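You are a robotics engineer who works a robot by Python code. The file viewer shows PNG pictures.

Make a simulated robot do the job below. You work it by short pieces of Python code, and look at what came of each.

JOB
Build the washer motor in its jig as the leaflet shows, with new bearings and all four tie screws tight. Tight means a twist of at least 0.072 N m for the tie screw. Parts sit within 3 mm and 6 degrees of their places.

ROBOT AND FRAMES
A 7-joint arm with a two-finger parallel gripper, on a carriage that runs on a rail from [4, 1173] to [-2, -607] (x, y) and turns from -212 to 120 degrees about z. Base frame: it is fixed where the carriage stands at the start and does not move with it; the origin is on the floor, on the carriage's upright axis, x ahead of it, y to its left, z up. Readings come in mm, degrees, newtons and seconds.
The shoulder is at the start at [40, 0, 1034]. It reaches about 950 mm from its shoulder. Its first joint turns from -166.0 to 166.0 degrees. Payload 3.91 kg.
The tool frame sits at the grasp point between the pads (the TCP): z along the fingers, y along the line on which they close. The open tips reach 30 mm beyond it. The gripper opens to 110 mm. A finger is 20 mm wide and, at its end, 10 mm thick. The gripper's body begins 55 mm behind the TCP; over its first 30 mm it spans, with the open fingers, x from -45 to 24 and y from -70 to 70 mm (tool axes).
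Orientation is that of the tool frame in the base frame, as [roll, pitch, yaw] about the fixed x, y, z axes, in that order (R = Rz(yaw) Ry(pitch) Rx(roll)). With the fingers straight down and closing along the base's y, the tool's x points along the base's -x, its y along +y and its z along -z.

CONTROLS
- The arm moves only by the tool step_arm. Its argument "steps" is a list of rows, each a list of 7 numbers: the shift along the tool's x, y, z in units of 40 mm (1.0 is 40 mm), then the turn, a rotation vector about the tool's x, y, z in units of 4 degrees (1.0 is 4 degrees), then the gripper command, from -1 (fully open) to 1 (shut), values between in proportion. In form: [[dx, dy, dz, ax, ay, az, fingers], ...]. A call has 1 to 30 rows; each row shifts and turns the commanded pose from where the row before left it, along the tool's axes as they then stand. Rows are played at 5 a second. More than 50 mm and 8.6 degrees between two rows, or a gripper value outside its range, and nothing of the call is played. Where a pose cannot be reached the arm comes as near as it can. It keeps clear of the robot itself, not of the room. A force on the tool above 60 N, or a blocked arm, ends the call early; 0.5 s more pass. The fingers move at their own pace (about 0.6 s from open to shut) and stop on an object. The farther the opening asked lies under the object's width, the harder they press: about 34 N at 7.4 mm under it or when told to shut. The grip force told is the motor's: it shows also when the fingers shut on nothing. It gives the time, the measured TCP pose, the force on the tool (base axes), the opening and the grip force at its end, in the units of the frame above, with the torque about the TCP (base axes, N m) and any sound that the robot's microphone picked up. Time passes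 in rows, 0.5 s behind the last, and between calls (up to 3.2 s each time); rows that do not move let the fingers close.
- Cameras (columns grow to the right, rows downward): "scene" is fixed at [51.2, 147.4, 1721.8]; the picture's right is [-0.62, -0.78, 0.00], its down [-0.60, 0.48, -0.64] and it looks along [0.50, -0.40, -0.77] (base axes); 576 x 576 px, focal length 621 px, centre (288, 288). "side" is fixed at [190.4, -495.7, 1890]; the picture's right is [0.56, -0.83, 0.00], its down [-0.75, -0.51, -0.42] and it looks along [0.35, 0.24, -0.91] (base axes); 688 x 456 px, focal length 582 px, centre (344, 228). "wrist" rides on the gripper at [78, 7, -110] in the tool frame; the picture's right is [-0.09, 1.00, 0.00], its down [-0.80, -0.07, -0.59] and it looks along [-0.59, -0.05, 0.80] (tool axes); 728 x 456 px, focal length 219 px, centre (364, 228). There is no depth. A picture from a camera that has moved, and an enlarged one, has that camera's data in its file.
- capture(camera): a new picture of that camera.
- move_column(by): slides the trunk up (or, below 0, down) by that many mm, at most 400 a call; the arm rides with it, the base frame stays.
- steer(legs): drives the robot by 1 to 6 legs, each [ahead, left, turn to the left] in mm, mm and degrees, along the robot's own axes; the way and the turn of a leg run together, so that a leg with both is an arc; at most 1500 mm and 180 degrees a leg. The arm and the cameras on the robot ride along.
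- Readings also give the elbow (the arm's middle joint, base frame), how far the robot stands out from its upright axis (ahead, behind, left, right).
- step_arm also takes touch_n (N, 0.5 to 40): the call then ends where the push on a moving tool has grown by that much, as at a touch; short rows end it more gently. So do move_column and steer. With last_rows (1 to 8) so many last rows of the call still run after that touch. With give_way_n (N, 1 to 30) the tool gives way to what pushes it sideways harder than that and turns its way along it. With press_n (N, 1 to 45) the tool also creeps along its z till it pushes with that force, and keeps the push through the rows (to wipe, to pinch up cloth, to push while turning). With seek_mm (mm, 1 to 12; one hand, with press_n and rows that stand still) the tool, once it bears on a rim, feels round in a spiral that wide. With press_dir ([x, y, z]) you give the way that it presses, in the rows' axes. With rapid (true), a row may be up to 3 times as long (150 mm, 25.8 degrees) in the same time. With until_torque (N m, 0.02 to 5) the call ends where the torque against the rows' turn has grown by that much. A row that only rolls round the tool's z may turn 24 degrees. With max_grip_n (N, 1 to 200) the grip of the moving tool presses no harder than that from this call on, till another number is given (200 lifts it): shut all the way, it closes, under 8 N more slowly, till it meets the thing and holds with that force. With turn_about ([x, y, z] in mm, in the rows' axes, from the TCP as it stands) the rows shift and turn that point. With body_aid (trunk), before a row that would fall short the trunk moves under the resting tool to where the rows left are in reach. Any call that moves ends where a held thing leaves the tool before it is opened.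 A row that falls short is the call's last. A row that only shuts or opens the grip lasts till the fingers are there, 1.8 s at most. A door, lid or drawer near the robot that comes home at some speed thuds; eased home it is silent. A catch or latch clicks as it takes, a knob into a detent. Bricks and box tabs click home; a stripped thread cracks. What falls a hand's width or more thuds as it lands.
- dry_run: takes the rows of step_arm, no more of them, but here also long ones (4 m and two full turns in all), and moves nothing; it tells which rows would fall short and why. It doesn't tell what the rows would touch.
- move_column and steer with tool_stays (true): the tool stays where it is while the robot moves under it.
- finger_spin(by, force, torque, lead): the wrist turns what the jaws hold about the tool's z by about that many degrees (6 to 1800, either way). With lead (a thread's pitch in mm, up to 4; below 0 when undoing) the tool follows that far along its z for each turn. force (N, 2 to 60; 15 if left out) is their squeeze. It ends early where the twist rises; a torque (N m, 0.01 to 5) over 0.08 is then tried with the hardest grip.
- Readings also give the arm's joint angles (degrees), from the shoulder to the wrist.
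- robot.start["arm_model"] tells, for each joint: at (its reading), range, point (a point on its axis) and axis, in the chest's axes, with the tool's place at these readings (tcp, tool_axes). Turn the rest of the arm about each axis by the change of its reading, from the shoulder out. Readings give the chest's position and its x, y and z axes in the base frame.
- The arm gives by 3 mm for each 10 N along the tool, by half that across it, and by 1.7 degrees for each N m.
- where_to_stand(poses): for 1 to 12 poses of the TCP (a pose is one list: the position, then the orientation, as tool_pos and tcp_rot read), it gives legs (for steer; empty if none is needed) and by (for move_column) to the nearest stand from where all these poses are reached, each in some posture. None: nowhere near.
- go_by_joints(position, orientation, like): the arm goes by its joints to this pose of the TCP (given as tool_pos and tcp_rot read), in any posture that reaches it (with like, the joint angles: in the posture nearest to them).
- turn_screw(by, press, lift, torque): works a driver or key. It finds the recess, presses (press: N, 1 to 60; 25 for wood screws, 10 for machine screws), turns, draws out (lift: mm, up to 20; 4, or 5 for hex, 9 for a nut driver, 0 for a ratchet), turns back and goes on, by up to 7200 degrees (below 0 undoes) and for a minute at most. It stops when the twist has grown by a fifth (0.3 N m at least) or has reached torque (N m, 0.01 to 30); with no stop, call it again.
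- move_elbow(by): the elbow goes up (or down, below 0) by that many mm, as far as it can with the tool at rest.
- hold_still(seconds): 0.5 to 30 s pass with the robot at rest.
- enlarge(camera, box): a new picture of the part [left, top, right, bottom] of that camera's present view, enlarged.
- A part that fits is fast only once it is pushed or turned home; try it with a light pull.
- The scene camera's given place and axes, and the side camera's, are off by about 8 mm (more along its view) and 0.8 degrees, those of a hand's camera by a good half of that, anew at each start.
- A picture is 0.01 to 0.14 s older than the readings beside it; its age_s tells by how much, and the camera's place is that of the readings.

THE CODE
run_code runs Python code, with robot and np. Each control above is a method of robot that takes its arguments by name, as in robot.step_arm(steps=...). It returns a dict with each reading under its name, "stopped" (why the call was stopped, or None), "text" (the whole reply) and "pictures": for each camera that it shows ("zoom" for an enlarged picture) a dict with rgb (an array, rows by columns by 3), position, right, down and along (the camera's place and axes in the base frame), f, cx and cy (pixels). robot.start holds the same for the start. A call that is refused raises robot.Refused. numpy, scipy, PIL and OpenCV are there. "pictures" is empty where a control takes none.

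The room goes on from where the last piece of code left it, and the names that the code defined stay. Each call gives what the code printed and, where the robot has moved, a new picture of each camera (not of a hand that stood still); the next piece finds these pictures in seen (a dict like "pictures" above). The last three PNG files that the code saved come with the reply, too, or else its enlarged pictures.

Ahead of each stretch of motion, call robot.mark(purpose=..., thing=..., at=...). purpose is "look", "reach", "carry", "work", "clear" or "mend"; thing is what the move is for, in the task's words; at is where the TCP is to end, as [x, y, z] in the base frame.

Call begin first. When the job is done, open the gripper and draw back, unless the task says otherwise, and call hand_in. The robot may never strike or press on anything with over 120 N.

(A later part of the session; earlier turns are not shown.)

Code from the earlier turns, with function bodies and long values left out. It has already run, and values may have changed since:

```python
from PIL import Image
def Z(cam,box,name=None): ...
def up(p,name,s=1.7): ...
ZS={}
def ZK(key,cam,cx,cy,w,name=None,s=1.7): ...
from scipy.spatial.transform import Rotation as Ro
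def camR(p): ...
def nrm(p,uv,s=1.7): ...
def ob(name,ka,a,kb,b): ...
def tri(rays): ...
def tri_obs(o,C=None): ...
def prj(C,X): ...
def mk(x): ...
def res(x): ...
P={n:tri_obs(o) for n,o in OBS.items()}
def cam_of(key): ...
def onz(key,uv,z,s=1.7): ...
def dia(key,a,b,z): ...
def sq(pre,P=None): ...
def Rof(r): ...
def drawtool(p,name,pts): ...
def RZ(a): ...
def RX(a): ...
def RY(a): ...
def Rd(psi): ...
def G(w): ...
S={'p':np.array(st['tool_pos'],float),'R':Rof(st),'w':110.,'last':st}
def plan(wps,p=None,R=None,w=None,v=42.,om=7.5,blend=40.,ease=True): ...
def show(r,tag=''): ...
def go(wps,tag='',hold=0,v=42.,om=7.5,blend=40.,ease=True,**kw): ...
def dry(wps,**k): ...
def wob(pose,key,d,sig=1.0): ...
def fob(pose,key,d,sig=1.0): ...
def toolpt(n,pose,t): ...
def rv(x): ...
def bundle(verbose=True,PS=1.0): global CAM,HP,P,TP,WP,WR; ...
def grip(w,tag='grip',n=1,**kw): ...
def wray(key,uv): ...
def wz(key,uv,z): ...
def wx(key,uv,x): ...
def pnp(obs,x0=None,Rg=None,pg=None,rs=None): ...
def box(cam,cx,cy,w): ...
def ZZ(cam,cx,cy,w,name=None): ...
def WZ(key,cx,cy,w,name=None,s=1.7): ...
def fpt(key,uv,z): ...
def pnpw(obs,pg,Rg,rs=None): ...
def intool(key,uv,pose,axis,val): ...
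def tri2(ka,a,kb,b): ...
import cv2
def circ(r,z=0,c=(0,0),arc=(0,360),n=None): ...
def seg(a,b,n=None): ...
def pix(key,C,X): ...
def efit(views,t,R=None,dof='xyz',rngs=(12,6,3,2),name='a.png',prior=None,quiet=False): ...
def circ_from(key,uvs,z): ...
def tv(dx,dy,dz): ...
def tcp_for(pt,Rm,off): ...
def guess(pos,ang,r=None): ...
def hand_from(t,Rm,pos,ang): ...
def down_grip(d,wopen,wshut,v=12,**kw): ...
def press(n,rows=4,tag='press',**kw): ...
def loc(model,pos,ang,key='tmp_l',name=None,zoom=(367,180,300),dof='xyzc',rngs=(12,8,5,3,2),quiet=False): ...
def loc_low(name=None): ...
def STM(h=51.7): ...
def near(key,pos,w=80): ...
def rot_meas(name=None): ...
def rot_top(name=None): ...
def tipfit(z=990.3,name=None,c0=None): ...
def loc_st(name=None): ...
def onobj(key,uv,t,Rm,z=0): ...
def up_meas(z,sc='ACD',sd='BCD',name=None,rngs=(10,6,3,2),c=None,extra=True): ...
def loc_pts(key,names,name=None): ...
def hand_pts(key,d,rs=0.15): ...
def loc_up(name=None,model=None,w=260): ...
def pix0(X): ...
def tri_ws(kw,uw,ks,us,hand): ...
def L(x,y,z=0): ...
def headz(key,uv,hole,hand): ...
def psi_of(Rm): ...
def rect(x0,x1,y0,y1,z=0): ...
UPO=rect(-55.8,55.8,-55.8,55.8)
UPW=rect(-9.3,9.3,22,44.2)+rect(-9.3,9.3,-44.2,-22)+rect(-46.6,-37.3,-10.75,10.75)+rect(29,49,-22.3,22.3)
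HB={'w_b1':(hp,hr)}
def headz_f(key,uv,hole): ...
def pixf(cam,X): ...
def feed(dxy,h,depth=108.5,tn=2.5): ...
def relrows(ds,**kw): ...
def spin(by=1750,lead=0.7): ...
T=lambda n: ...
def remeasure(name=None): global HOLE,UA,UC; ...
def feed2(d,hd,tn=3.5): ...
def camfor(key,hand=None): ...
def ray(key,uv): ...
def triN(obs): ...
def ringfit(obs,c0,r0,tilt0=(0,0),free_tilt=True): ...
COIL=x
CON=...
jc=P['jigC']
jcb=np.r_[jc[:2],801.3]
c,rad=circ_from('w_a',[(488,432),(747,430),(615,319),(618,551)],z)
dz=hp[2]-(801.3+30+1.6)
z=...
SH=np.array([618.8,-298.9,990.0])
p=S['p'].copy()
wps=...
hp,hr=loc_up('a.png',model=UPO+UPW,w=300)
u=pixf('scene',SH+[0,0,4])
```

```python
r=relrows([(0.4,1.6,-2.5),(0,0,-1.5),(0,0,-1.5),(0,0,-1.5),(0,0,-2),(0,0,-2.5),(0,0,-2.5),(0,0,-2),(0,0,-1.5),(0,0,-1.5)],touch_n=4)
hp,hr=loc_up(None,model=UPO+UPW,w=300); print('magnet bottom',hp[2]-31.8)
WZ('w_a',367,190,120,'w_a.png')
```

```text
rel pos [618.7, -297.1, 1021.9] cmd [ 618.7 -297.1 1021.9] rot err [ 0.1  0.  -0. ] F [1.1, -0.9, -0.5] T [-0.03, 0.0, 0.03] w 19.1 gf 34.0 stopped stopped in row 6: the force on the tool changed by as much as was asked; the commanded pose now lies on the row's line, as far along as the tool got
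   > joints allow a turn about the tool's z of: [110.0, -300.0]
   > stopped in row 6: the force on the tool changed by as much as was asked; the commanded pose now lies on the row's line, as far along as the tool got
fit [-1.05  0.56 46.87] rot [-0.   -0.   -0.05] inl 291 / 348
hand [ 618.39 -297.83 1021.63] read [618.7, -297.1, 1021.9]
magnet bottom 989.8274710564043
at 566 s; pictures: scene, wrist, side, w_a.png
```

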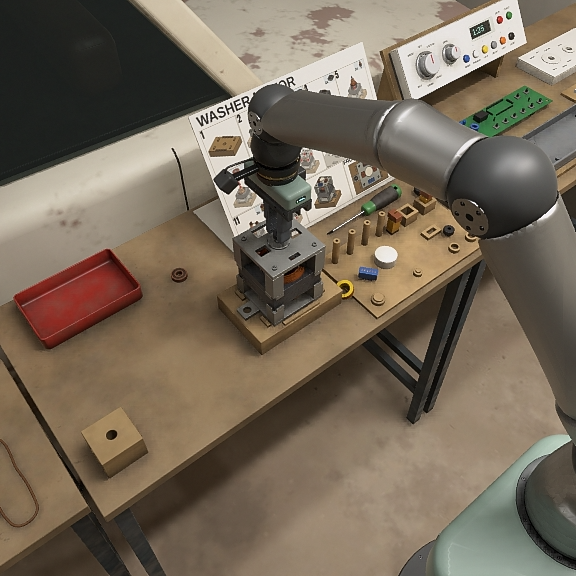

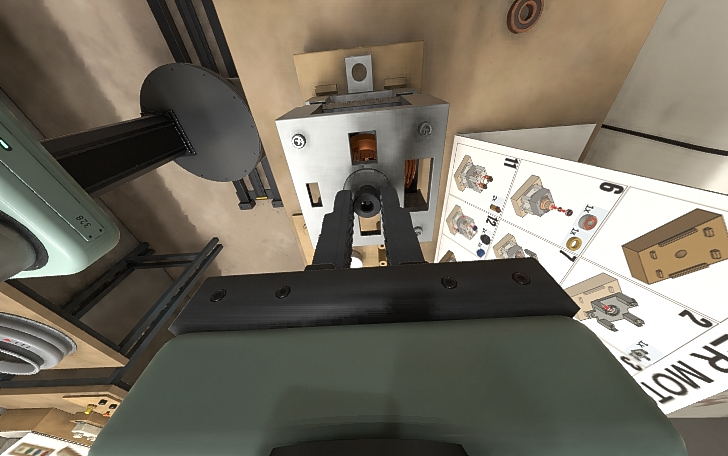

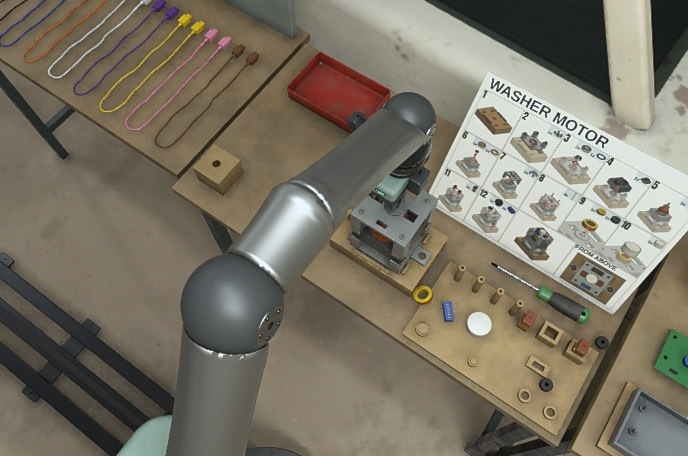

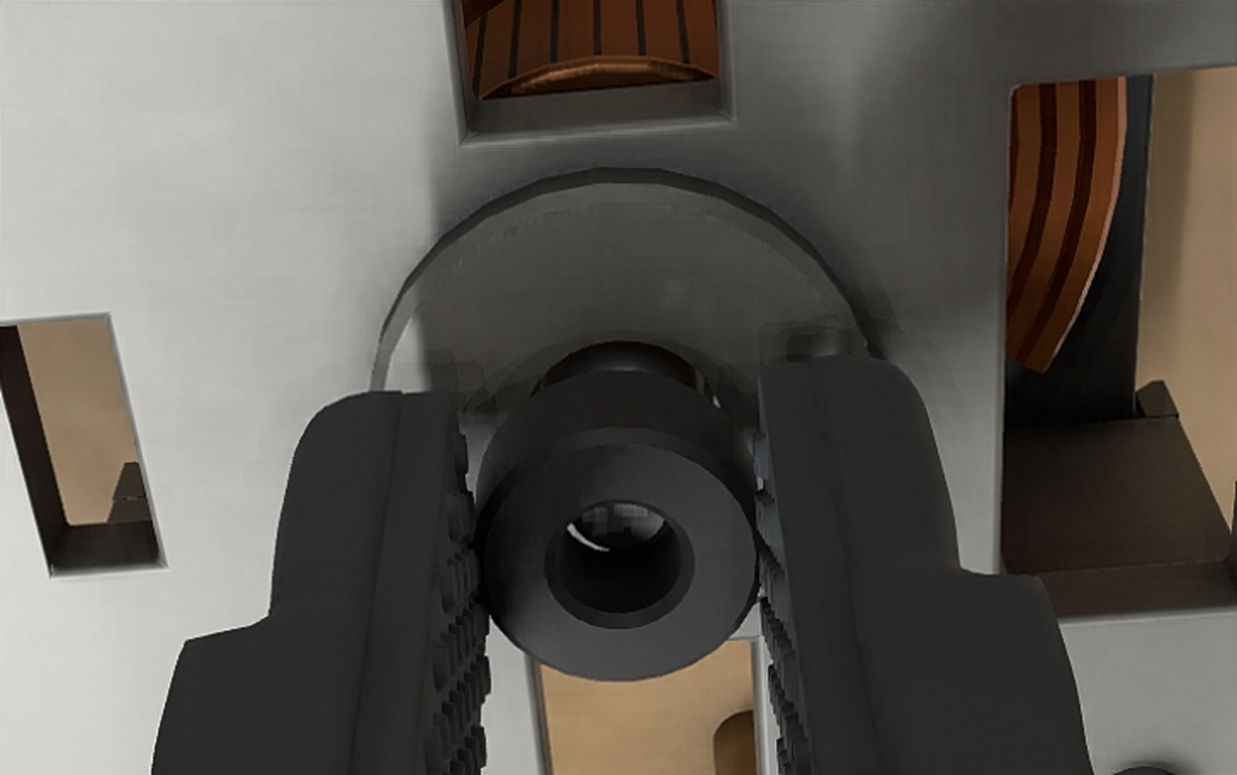

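```python
robot.mark(purpose='work',thing='magnet ring',at=[618.8,-298.9,1010.5])
rows=[[*map(float,S['R'].T@np.array([0.45,-0.25,0])/40),0,0,0,G(0)]]+[[0,0,0,0,0,0,G(0)]]*7
r=robot.step_arm(steps=rows,press_n=12); S['p']=np.array(r['tool_pos'],float); show(r,'press')
hp,hr=loc_up(None,model=UPO+UPW,w=300); print('magnet bottom',hp[2]-31.8)
WZ('w_a',367,190,120,'w_a.png')
u=pixf('scene',SH+[0,0,-2]); ZK('sc_t','scene',u[0],u[1],48,'sc_t.png')
```

```text
press pos [620.1, -297.2, 1012.2] cmd [ 620.1 -297.2 1012.2] rot err [ 0.2 -0.4  0.1] F [0.3, -1.6, 12.3] T [0.0, 0.06, -0.01] w 19.1 gf 34.1 stopped None
   > mean force: [0.49, -0.46, 9.55]
   > joints allow a turn about the tool's z of: [110.0, -300.0]
   > heard: snap
fit [-0.88  0.14 38.47] rot [-0.   -0.   -0.16] inl 266 / 348
hand [ 618.52 -298.07 1013.22] read [620.1, -297.2, 1012.2]
magnet bottom 981.4180229741127
at 568 s; pictures: scene, wrist, side, w_a.png, sc_t.png
```

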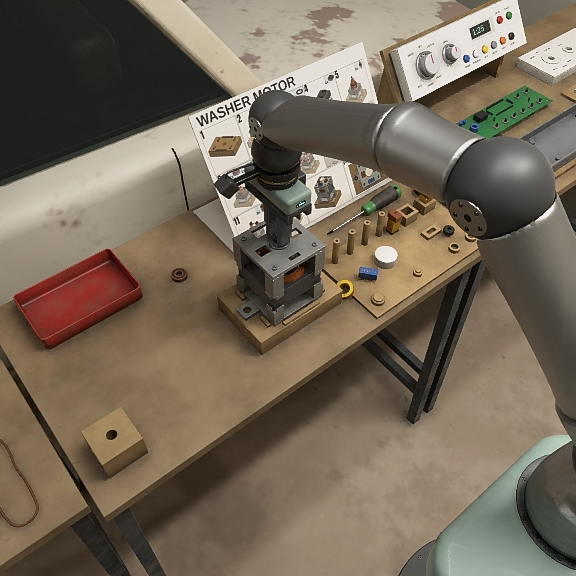

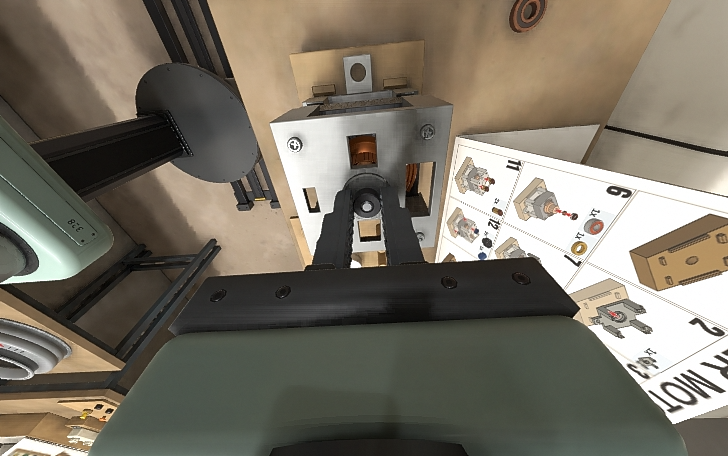

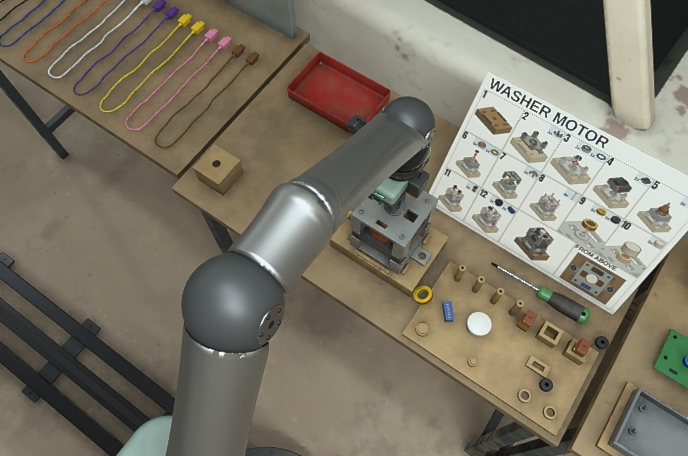

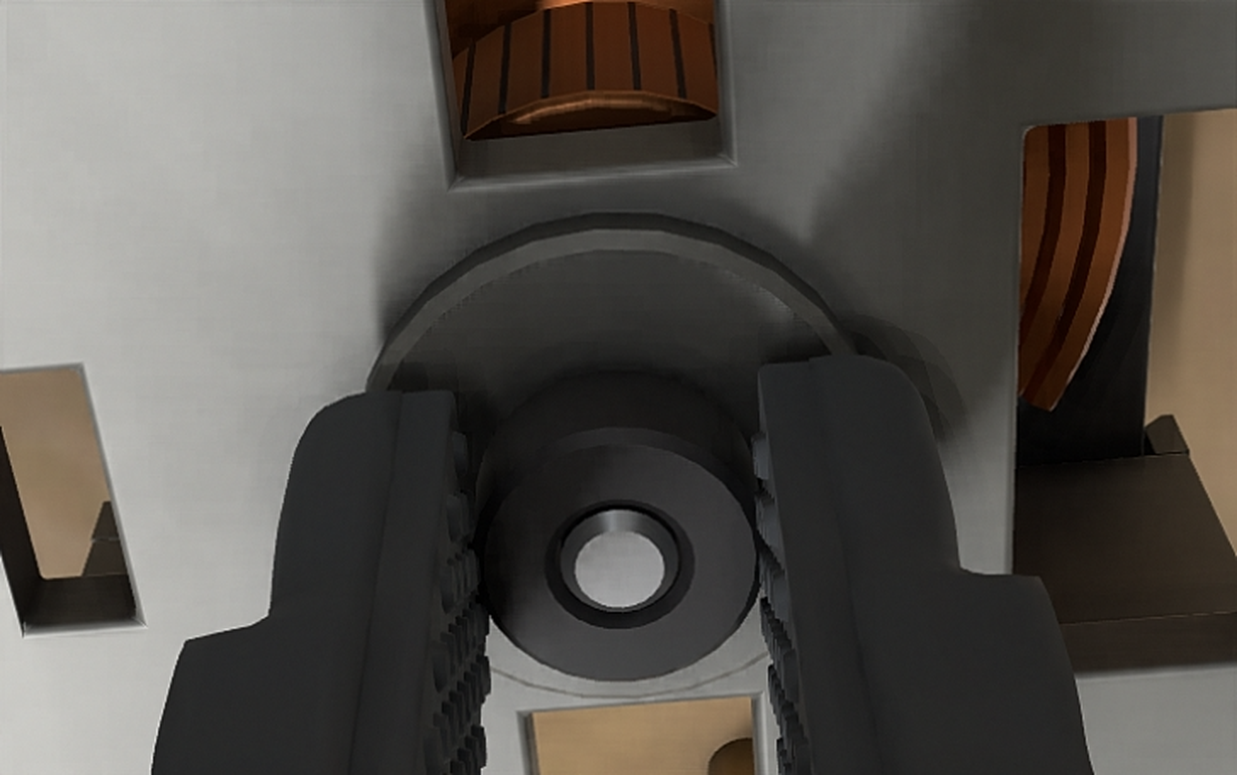

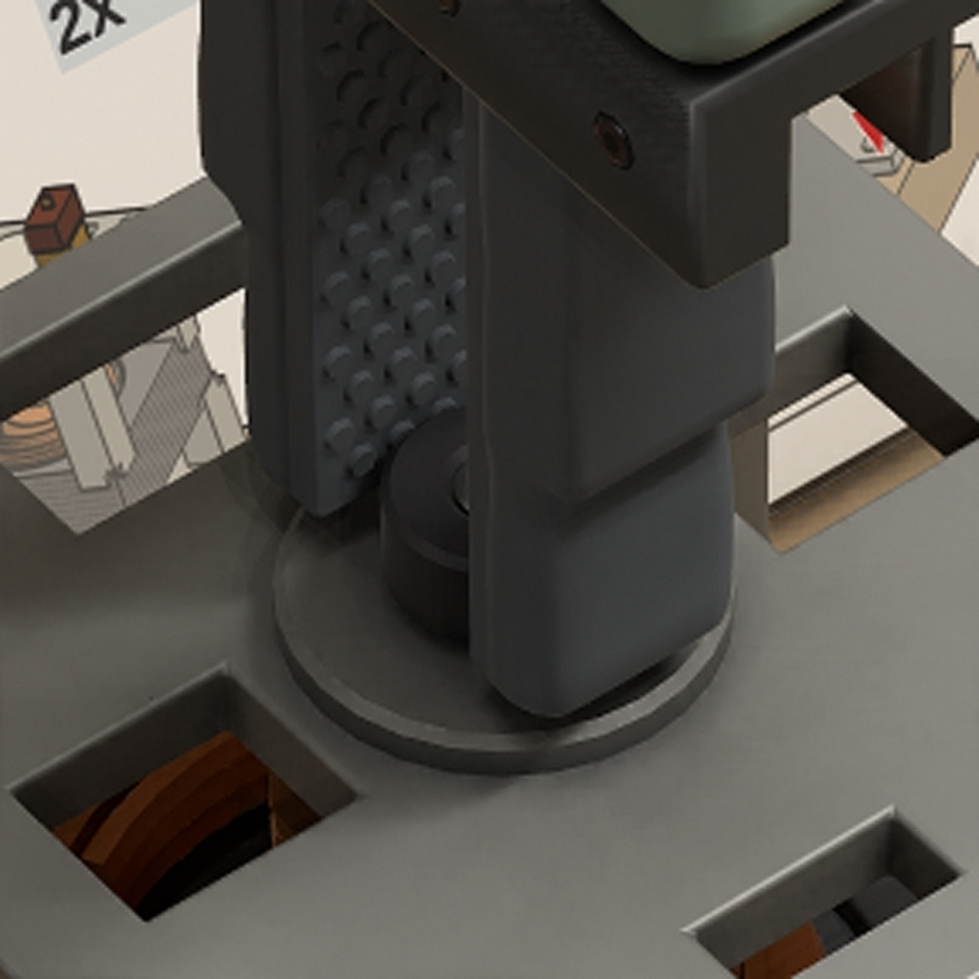

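```python
def pull(up,**kw):
    n=max(2,int(np.ceil(up/3)))
    rows=[[0,0,-up/n/40,0,0,0,G(S['w'])]]*n+[[0,0,0,0,0,0,G(S['w'])]]*2
    r=robot.step_arm(steps=rows,**kw); S['p']=np.array(r['tool_pos'],float); show(r,'pull'); return r
pull(8.0)
hp,hr=loc_up(None,model=UPO+UPW,w=300); print('magnet bottom',hp[2]-31.8)
WZ('w_a',367,190,120,'w_a.png')
```

```text
pull pos [620.1, -296.9, 1012.2] cmd [ 620.1 -296.9 1012.2] rot err [-0.  -0.2 -0.1] F [0.6, -0.7, -5.1] T [-0.06, -0.14, 0.0] w 19.1 gf 34.0 stopped None
   > mean force: [1.47, -0.97, -4.99]
   > joints allow a turn about the tool's z of: [110.0, -300.0]
fit [-1.    0.22 38.37] rot [-0. -0.  0.] inl 286 / 348
hand [ 618.58 -297.82 1013.12] read [620.1, -296.9, 1012.2]
magnet bottom 981.3208911704465
at 569 s; pictures: scene, wrist, side, w_a.png
```

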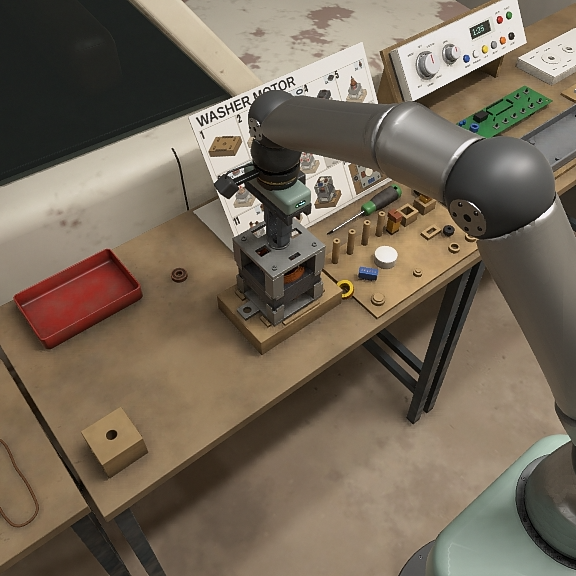

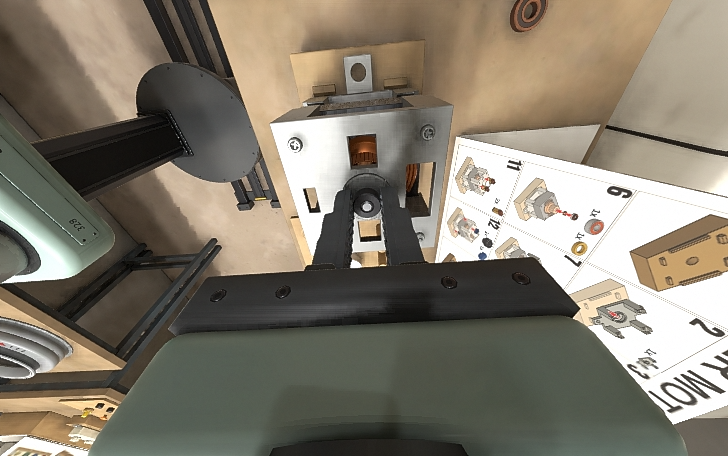

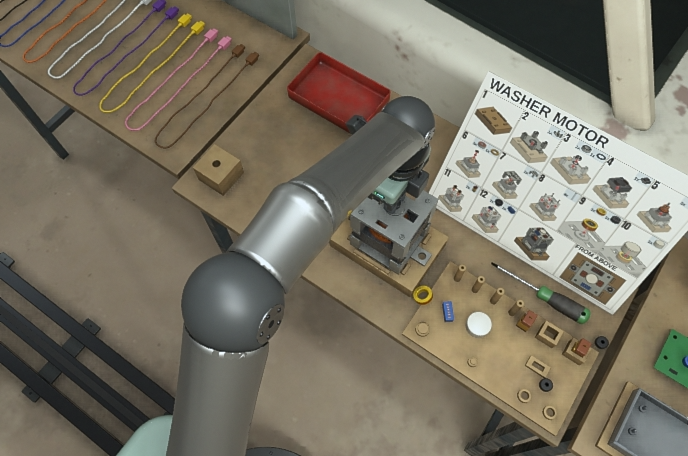

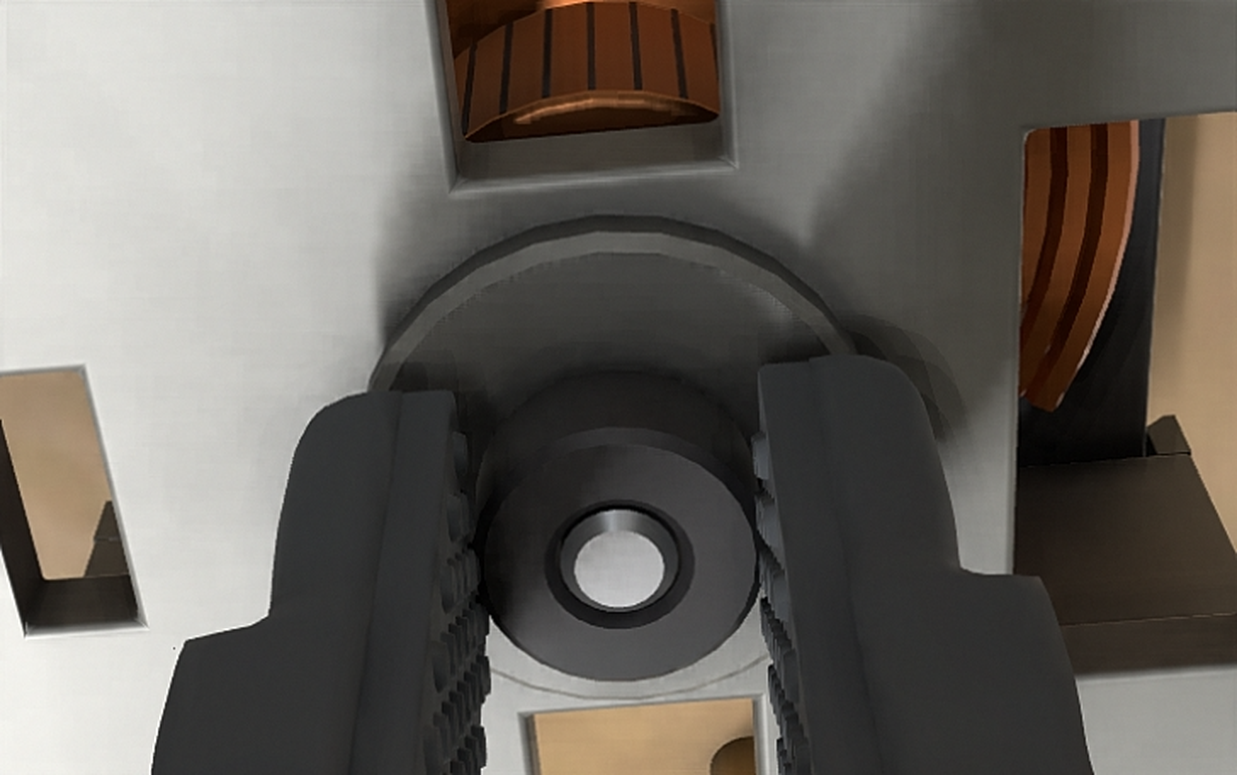

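```python
def overlay(key,pts,name,cols=None):
    H_,W_=ZS[key]['rgb'].shape[:2]; o=cv2.resize(np.ascontiguousarray(ZS[key]['rgb']),(int(W_*1.7),int(H_*1.7)),interpolation=cv2.INTER_CUBIC)
    o=np.clip((o/255.)**0.7*255,0,255).astype(np.uint8)
    for i,G_ in enumerate(pts):
        c=[(255,0,255),(0,255,0),(255,255,0),(0,255,255),(255,0,0)][i%5]
        for u in pix(key,camfor(key),np.array(G_,float))*1.7: cv2.circle(o,(int(u[0]),int(u[1])),1,c,-1)
    Image.fromarray(o).save(name)
ZK('sc_hand','scene',270,180,150); ZK('sd_hand','side',405,165,200)
th=np.radians(np.arange(0,360,4))
def cyl(r,z): return [hp+hr@np.array([r*np.cos(a),r*np.sin(a),z]) for a in th]
box=[hp+hr@np.array([-45,y,z]) for y in np.linspace(-25,25,21) for z in (-60,-85,-110)]
pts=[cyl(45,-120),cyl(45,-145),cyl(45,-170),box]
overlay('sc_hand',pts,'h1.png'); overlay('sd_hand',pts,'h2.png')
```

```text
at 569 s; pictures: h1.png, h2.png
```

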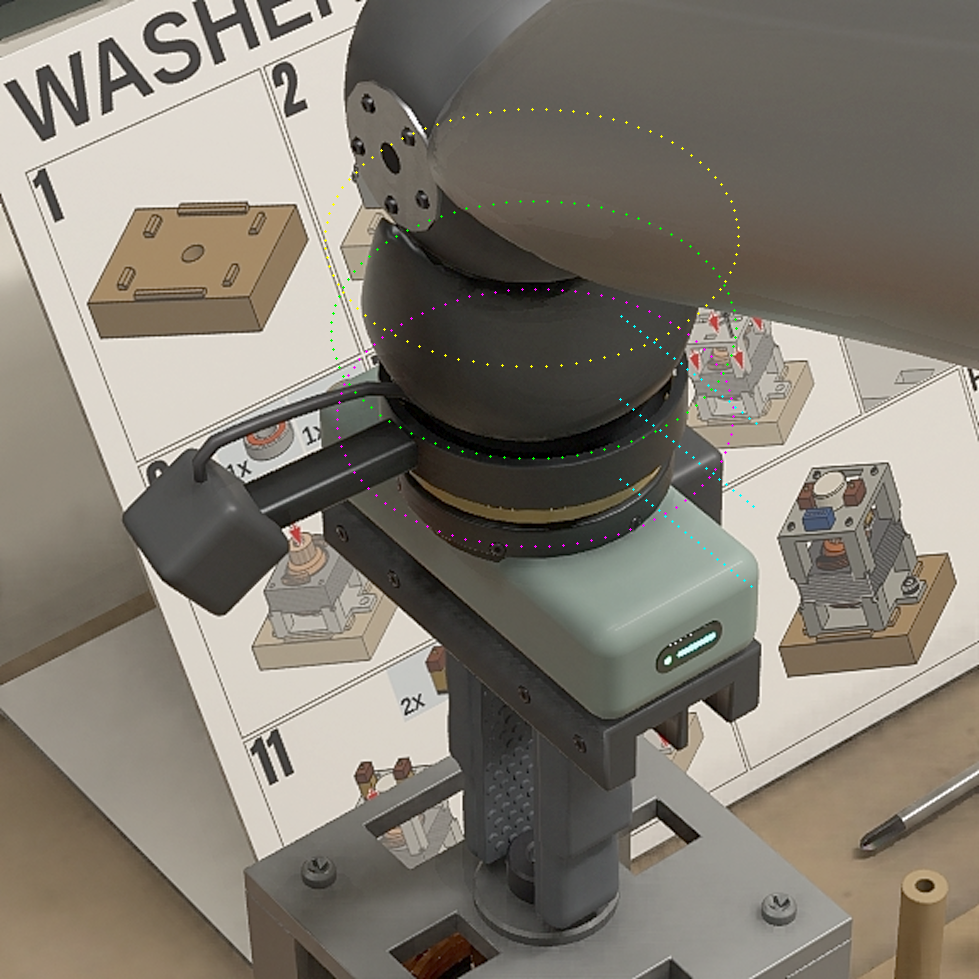

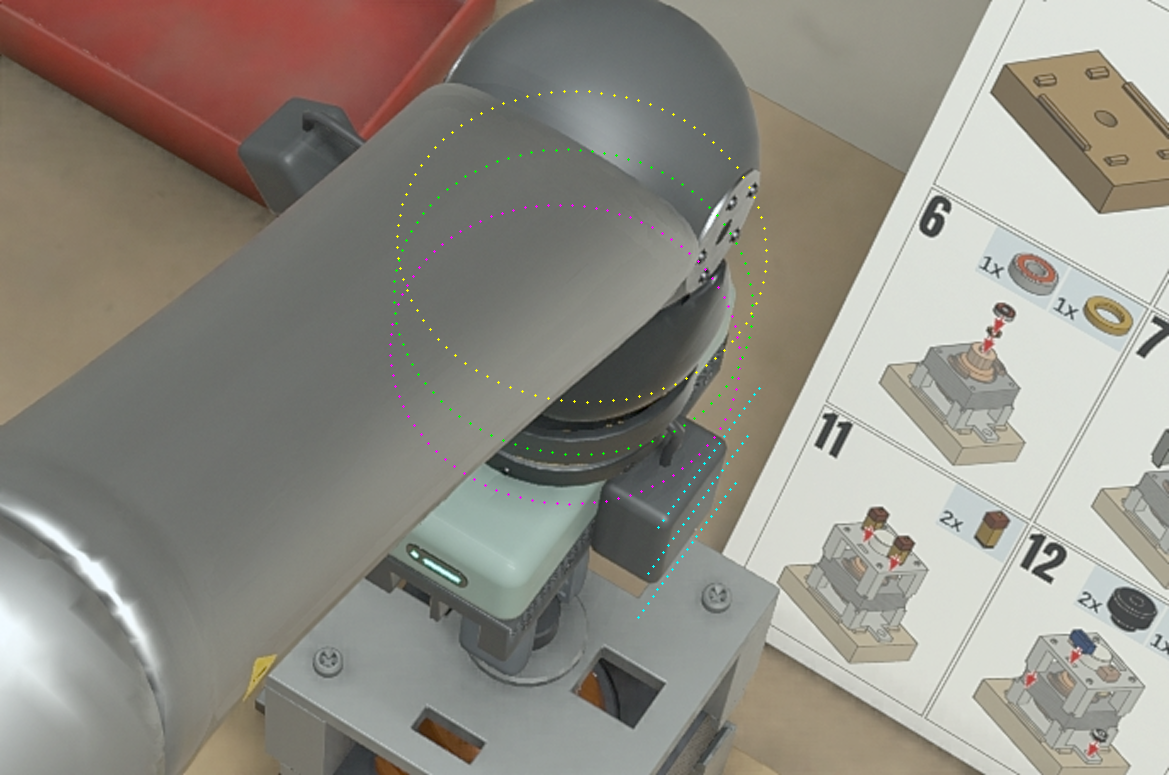

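```python
robot.mark(purpose='clear',thing='magnet ring',at=[618.6,-298,1032])
S['p']=np.array([618.6,-298.0,1015.6])
grip(30,'open')
robot.mark(purpose='reach',thing='coil',at=[564.3,-412.0,840.0])
wps=[(np.array([618.6,-298,1034.]),Rd(-85),34),(np.array([590,-360,1040.]),Rd(-10),42),(np.array([564.3,-416,1015.]),Rd(60),46),(np.array([564.3,-414,950.]),Rd(90),46),(np.array([564.3,-413,861.]),Rd(90),46)]
dry(wps)
go(wps,'to coil',hold=1,om=8.2)
WZ('w_a',367,190,120,'w_a.png'); WZ('w_b',367,170,330,'w_b.png')
```

```text
open pos [620.3, -296.8, 1012.4] cmd [ 618.6 -298.  1015.6] rot err [ 0.  -0.2 -0. ] F [-0.4, 0.1, -0.6] T [0.0, -0.01, -0.01] w 29.8 gf 0.0 stopped None
   > mean force: [-0.21, -0.43, -0.5]
   > joints allow a turn about the tool's z of: [110.0, -300.0]
28 every row is in reach
to coil pos [565.9, -411.4, 860.7] cmd [ 564.3 -413.   861. ] rot err [-0.  -0.  -0.1] F [0.3, 0.0, -0.5] T [-0.05, 0.0, 0.0] w 46.3 gf 0.0 stopped None
   > joints allow a turn about the tool's z of: [310.0, -120.0]
Traceback (most recent call last):
  File "code137", line 9, in <module>
    WZ('w_a',367,190,120,'w_a.png'); WZ('w_b',367,170,330,'w_b.png')
    ~~^^^^^^^^^^^^^^^^^^^^^^^^^^^^^
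  File "code27", line 9, in WZ
    p=ZZ('wrist',cx,cy,w); ZS[key]=p
  File "code27", line 7, in ZZ
    def ZZ(cam,cx,cy,w,name=None): return Z(cam,box(cam,cx,cy,w),name)
                                                ~~~^^^^^^^^^^^^^
TypeError: 'list' object is not callable
at 576 s; pictures: scene, wrist, side
```

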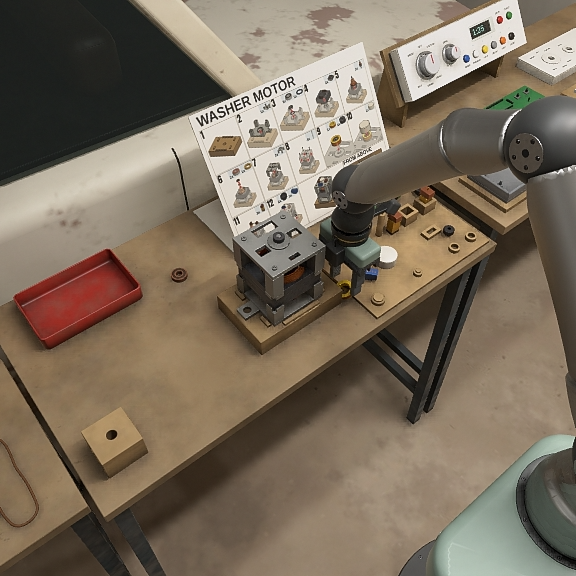

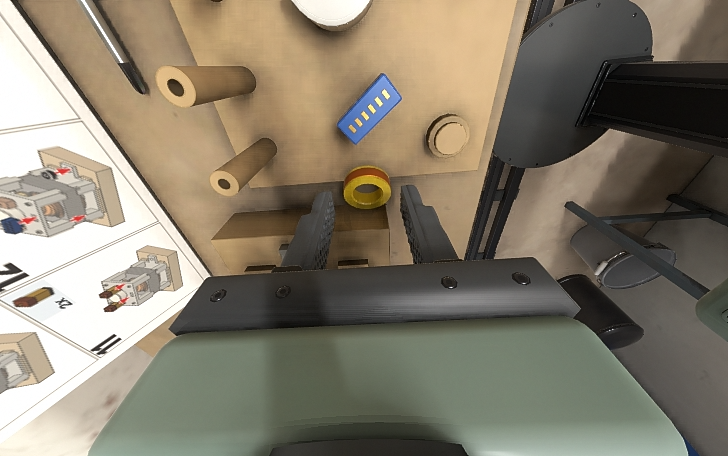

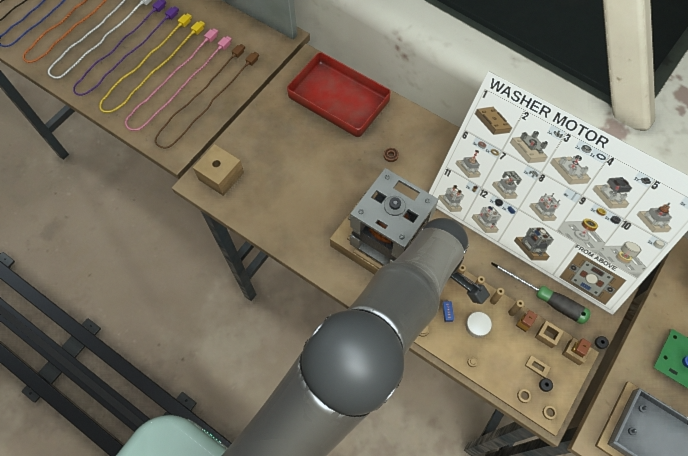

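```python
import linecache
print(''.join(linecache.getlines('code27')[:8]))
def box(cam,cx,cy,w):
    W_,H_={'scene':(576,576),'side':(688,456),'wrist':(728,456)}[cam]
    h=w*H_/W_; l=float(np.clip(cx-w/2,0,W_-w)); t=float(np.clip(cy-h/2,0,H_-h))
    return [l,t,l+w,t+h]
WZ('w_a',367,190,120,'w_a.png'); WZ('w_b',350,150,330,'w_b.png')
ZK('sc_h1','scene',280,255,96,'sc_h1.png'); ZK('sd_h1','side',392,208,130)
print({k:(v.shape if hasattr(v,'shape') and v.ndim==3 else v) for k,v in ZS['w_a'].items() if k in('rgb','f','cx','cy')})
print({k:(v.shape if hasattr(v,'shape') and v.ndim==3 else v) for k,v in ZS['w_a4'].items() if k in('rgb','f','cx','cy')})
```

```text
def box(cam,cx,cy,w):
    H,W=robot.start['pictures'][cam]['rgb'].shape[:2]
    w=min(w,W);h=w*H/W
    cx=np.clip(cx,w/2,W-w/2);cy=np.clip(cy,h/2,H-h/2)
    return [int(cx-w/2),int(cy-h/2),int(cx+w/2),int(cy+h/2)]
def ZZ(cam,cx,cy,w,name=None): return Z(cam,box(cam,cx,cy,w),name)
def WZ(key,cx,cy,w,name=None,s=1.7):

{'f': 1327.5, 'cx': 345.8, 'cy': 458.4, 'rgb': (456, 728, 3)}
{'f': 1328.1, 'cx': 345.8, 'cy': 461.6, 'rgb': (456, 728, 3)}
at 576 s; pictures: w_a.png, w_b.png, sc_h1.png
```

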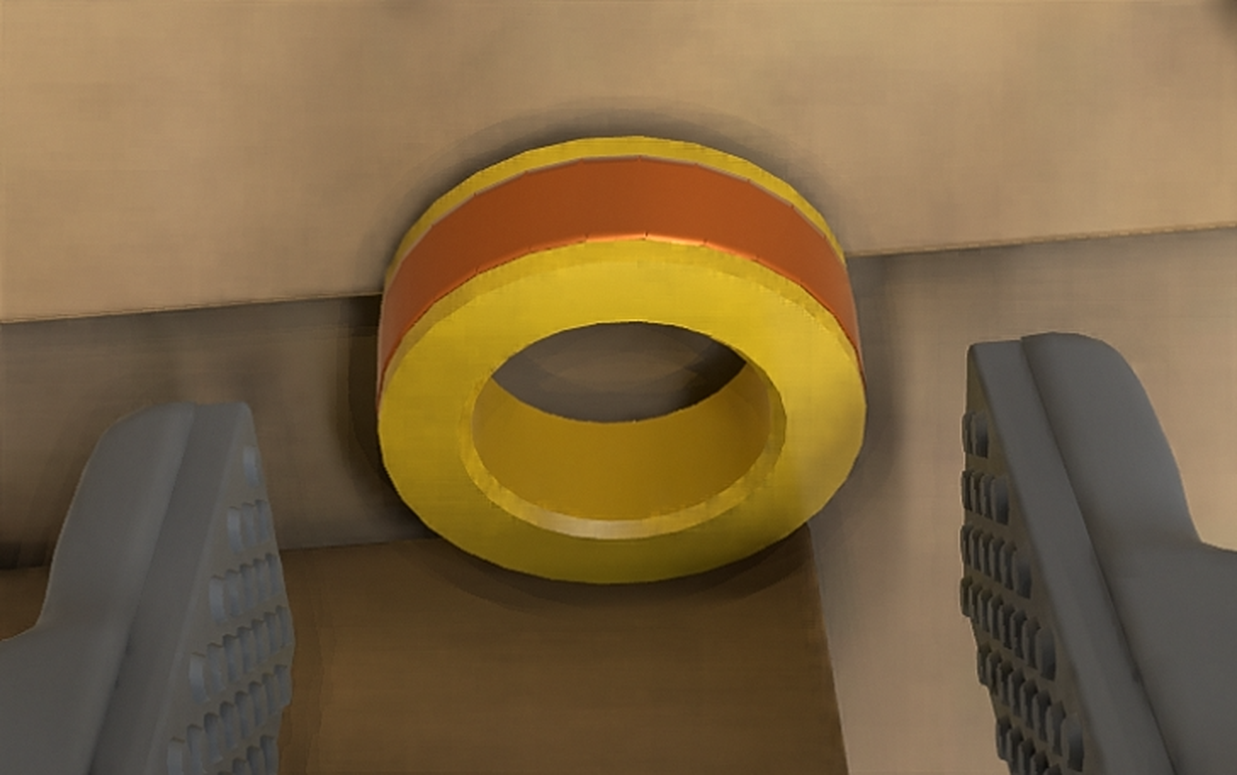

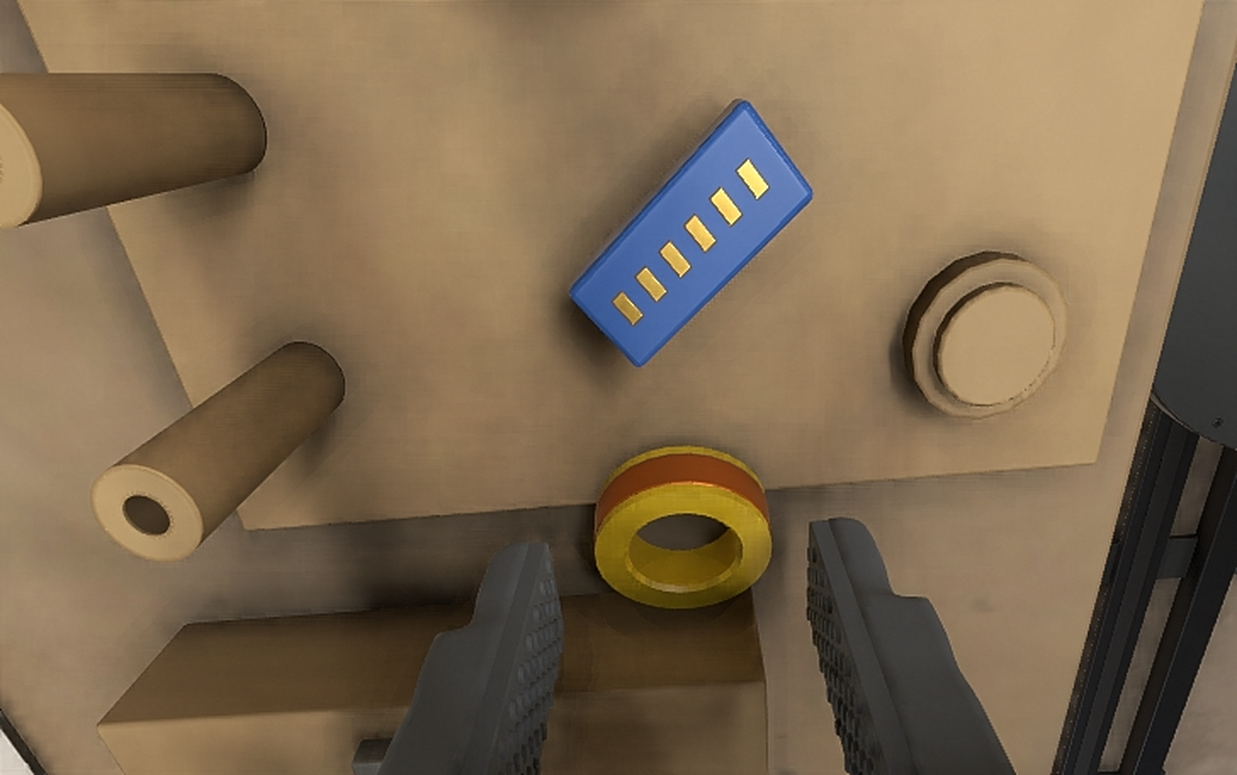

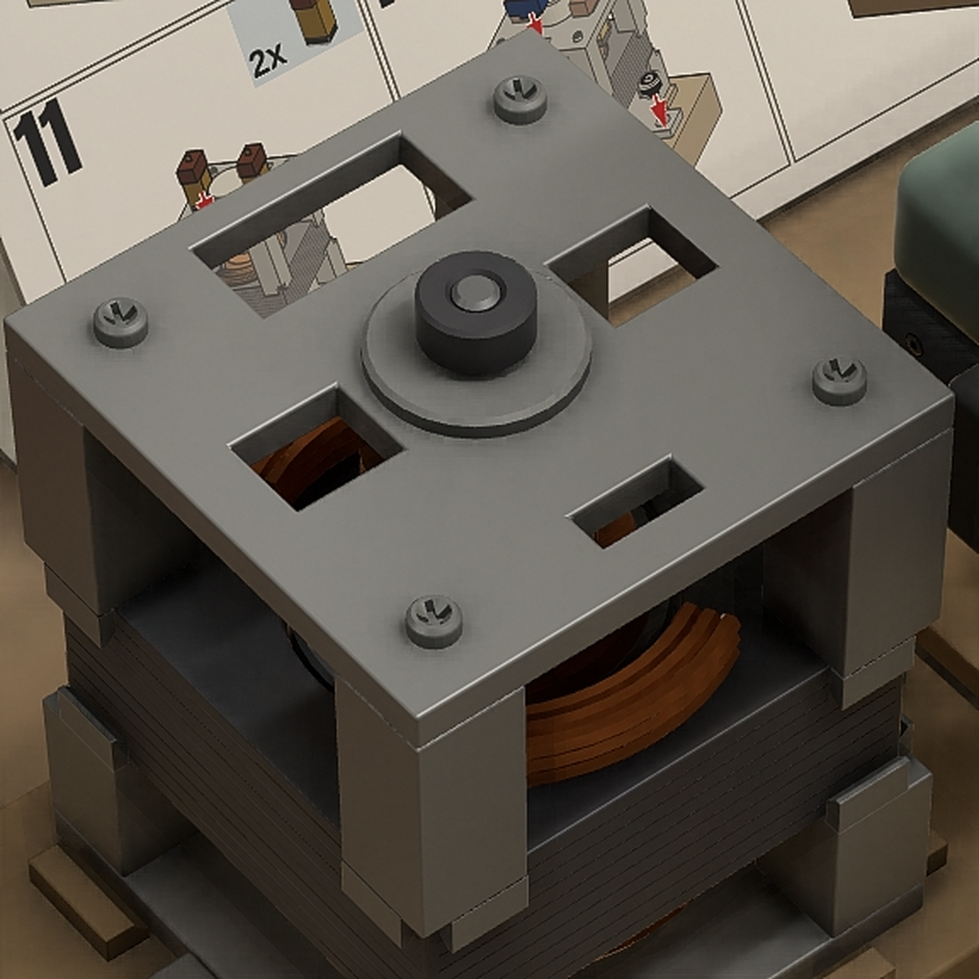

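```python
def box(cam,cx,cy,w):
    H,W=robot.start['pictures'][cam]['rgb'].shape[:2]
    w=min(w,W);h=w*H/W
    cx=np.clip(cx,w/2,W-w/2);cy=np.clip(cy,h/2,H-h/2)
    return [int(cx-w/2),int(cy-h/2),int(cx+w/2),int(cy+h/2)]
hp,hr=hand_pts('w_b',[(T('scr1'),(146,514)),('bdA',(243,530)),('bdD',(1097,463)),('peg1',(998,344)),('jigB',(99,725)),('jigC',(764,681)),
 (CON[0][0],(637,368)),(CON[1][0],(570,294)),(CON[2][0],(742,98)),(CON[3][0],(814,193))],rs=0.2)
print(hp,np.degrees(Ro.from_matrix(hr@Rd(90).T).as_rotvec()))
ZS['W_coil5']=ZS['w_a']; HB['W_coil5']=(hp,hr)
Rc=rv([COIL[3],COIL[4],0])
CM=[circ(18.05,0,arc=(-20,200)),circ(12.05,0,arc=(-10,190)),circ(18.05,-11.8,arc=(205,335)),circ(11,-11.8,arc=(45,135))]
t,Rm=efit([('W_coil5',CM[:2]),('sd_c',[circ(18.05,0,arc=(-60,170)),circ(12.05,0)]),('W_coil1',[circ(18.05,0,arc=(130,300)),circ(12.05,0)])],COIL[:3],Rc,'xyzab',rngs=(10,6,3,2),name='a.png')
print(t,np.degrees(Ro.from_matrix(Rm).as_rotvec()))
COt,COR=t,Rm
overlay('W_coil5',[(circ(18.05,z)[0])@Rm.T+t for z in (0,-11,-12,-13)],'b.png')
```

```text
res [-0.26  3.99  3.71 -2.65 -1.92 -1.8  -1.27  4.18 -1.15  1.29  0.53  1.12  0.91 -3.75 -1.94 -3.79  2.11 -0.77 -0.58  1.15 -2.3  -1.37 -0.65]
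[ 564.61 -411.66  859.64] [-0.21 -0.3  -0.19]
fit [ 564.22 -410.99  818.68] rot [-1.41 -0.01  0.01] inl 234 / 384
[ 564.22 -410.99  818.68] [-21.75  -0.36   0.01]
at 576 s; pictures: ya.png, za.png, b.png
```

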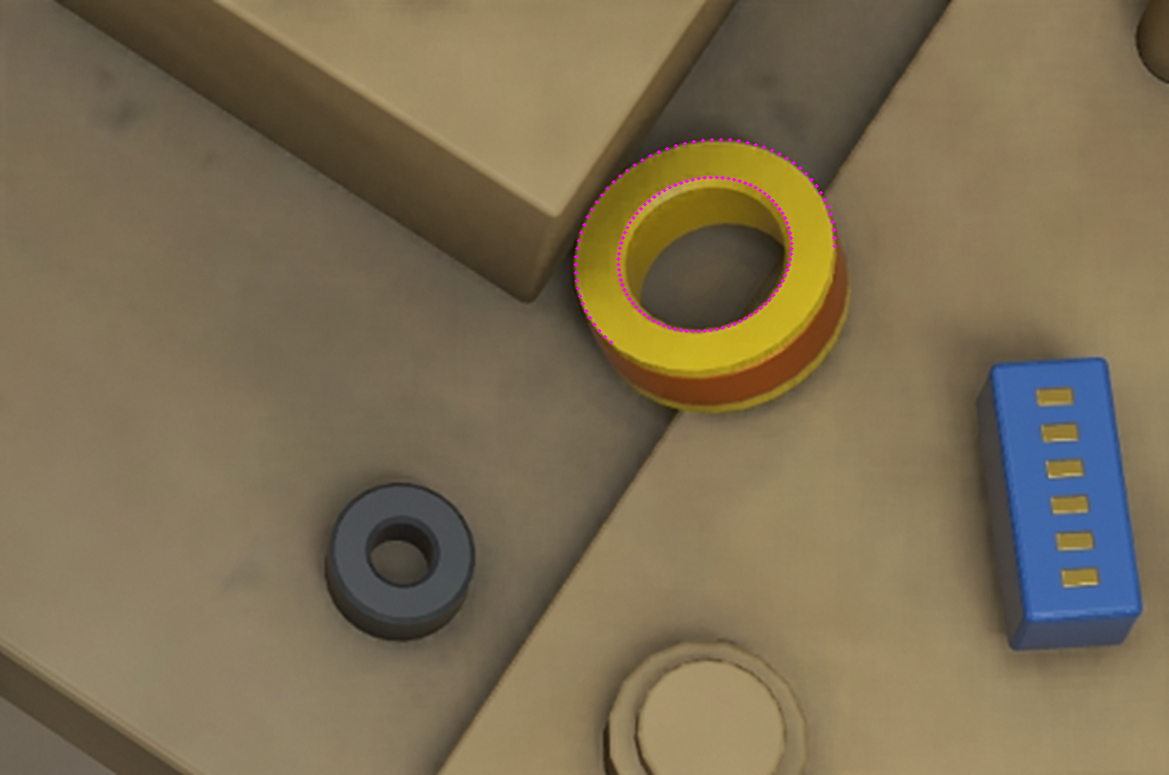

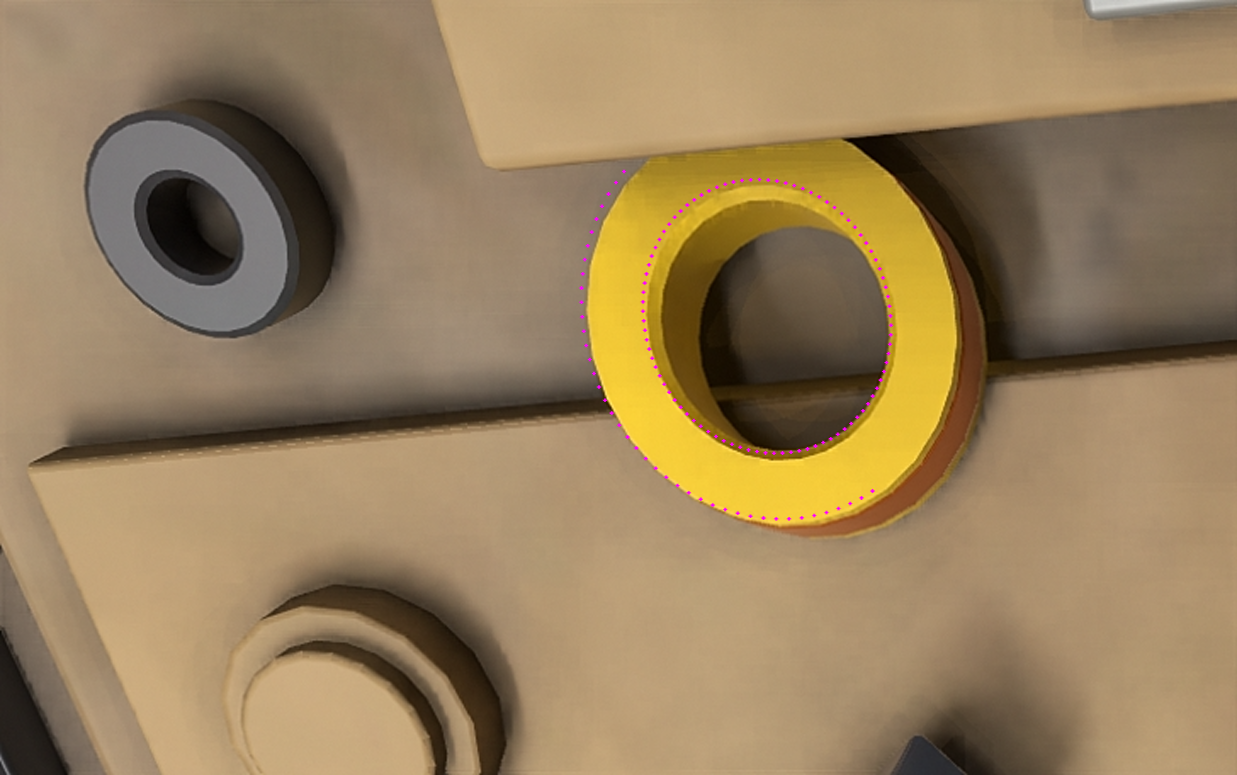

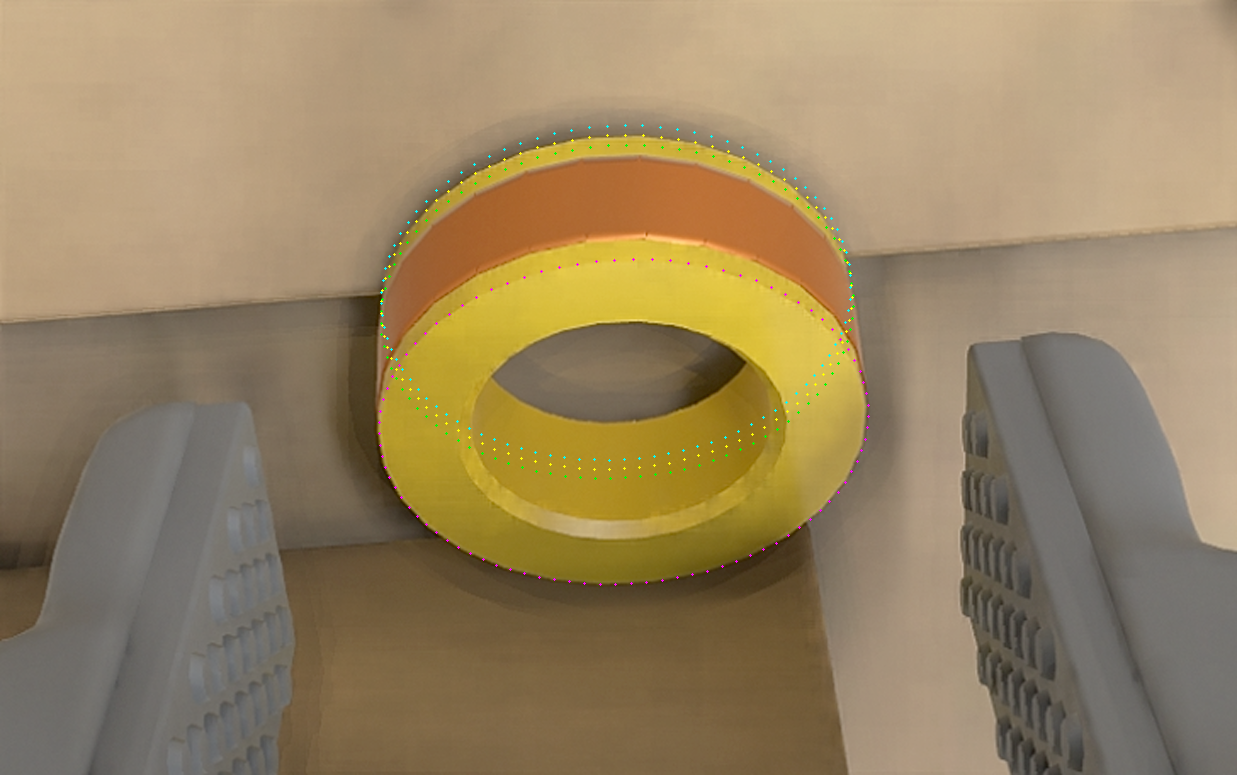

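```python
d=np.array([564.25,-411.6,840.7])-hp; print(d)
dt=S['R'].T@d
down_grip(tuple(dt),46,0,v=9)
WZ('w_a',367,200,120,'w_a.png')
```

```text
[ -0.36   0.06 -18.94]
grip pos [565.3, -412.6, 840.4] cmd [ 563.94 -412.94  842.06] rot err [-0.  -0.  -0.1] F [0.3, -0.1, -1.1] T [0.0, -0.01, 0.02] w 34.6 gf 33.7 stopped None
   > mean force: [-0.08, 0.33, 0.13]
   > joints allow a turn about the tool's z of: [310.0, -120.0]
at 577 s; pictures: scene, wrist, side, w_a.png
```

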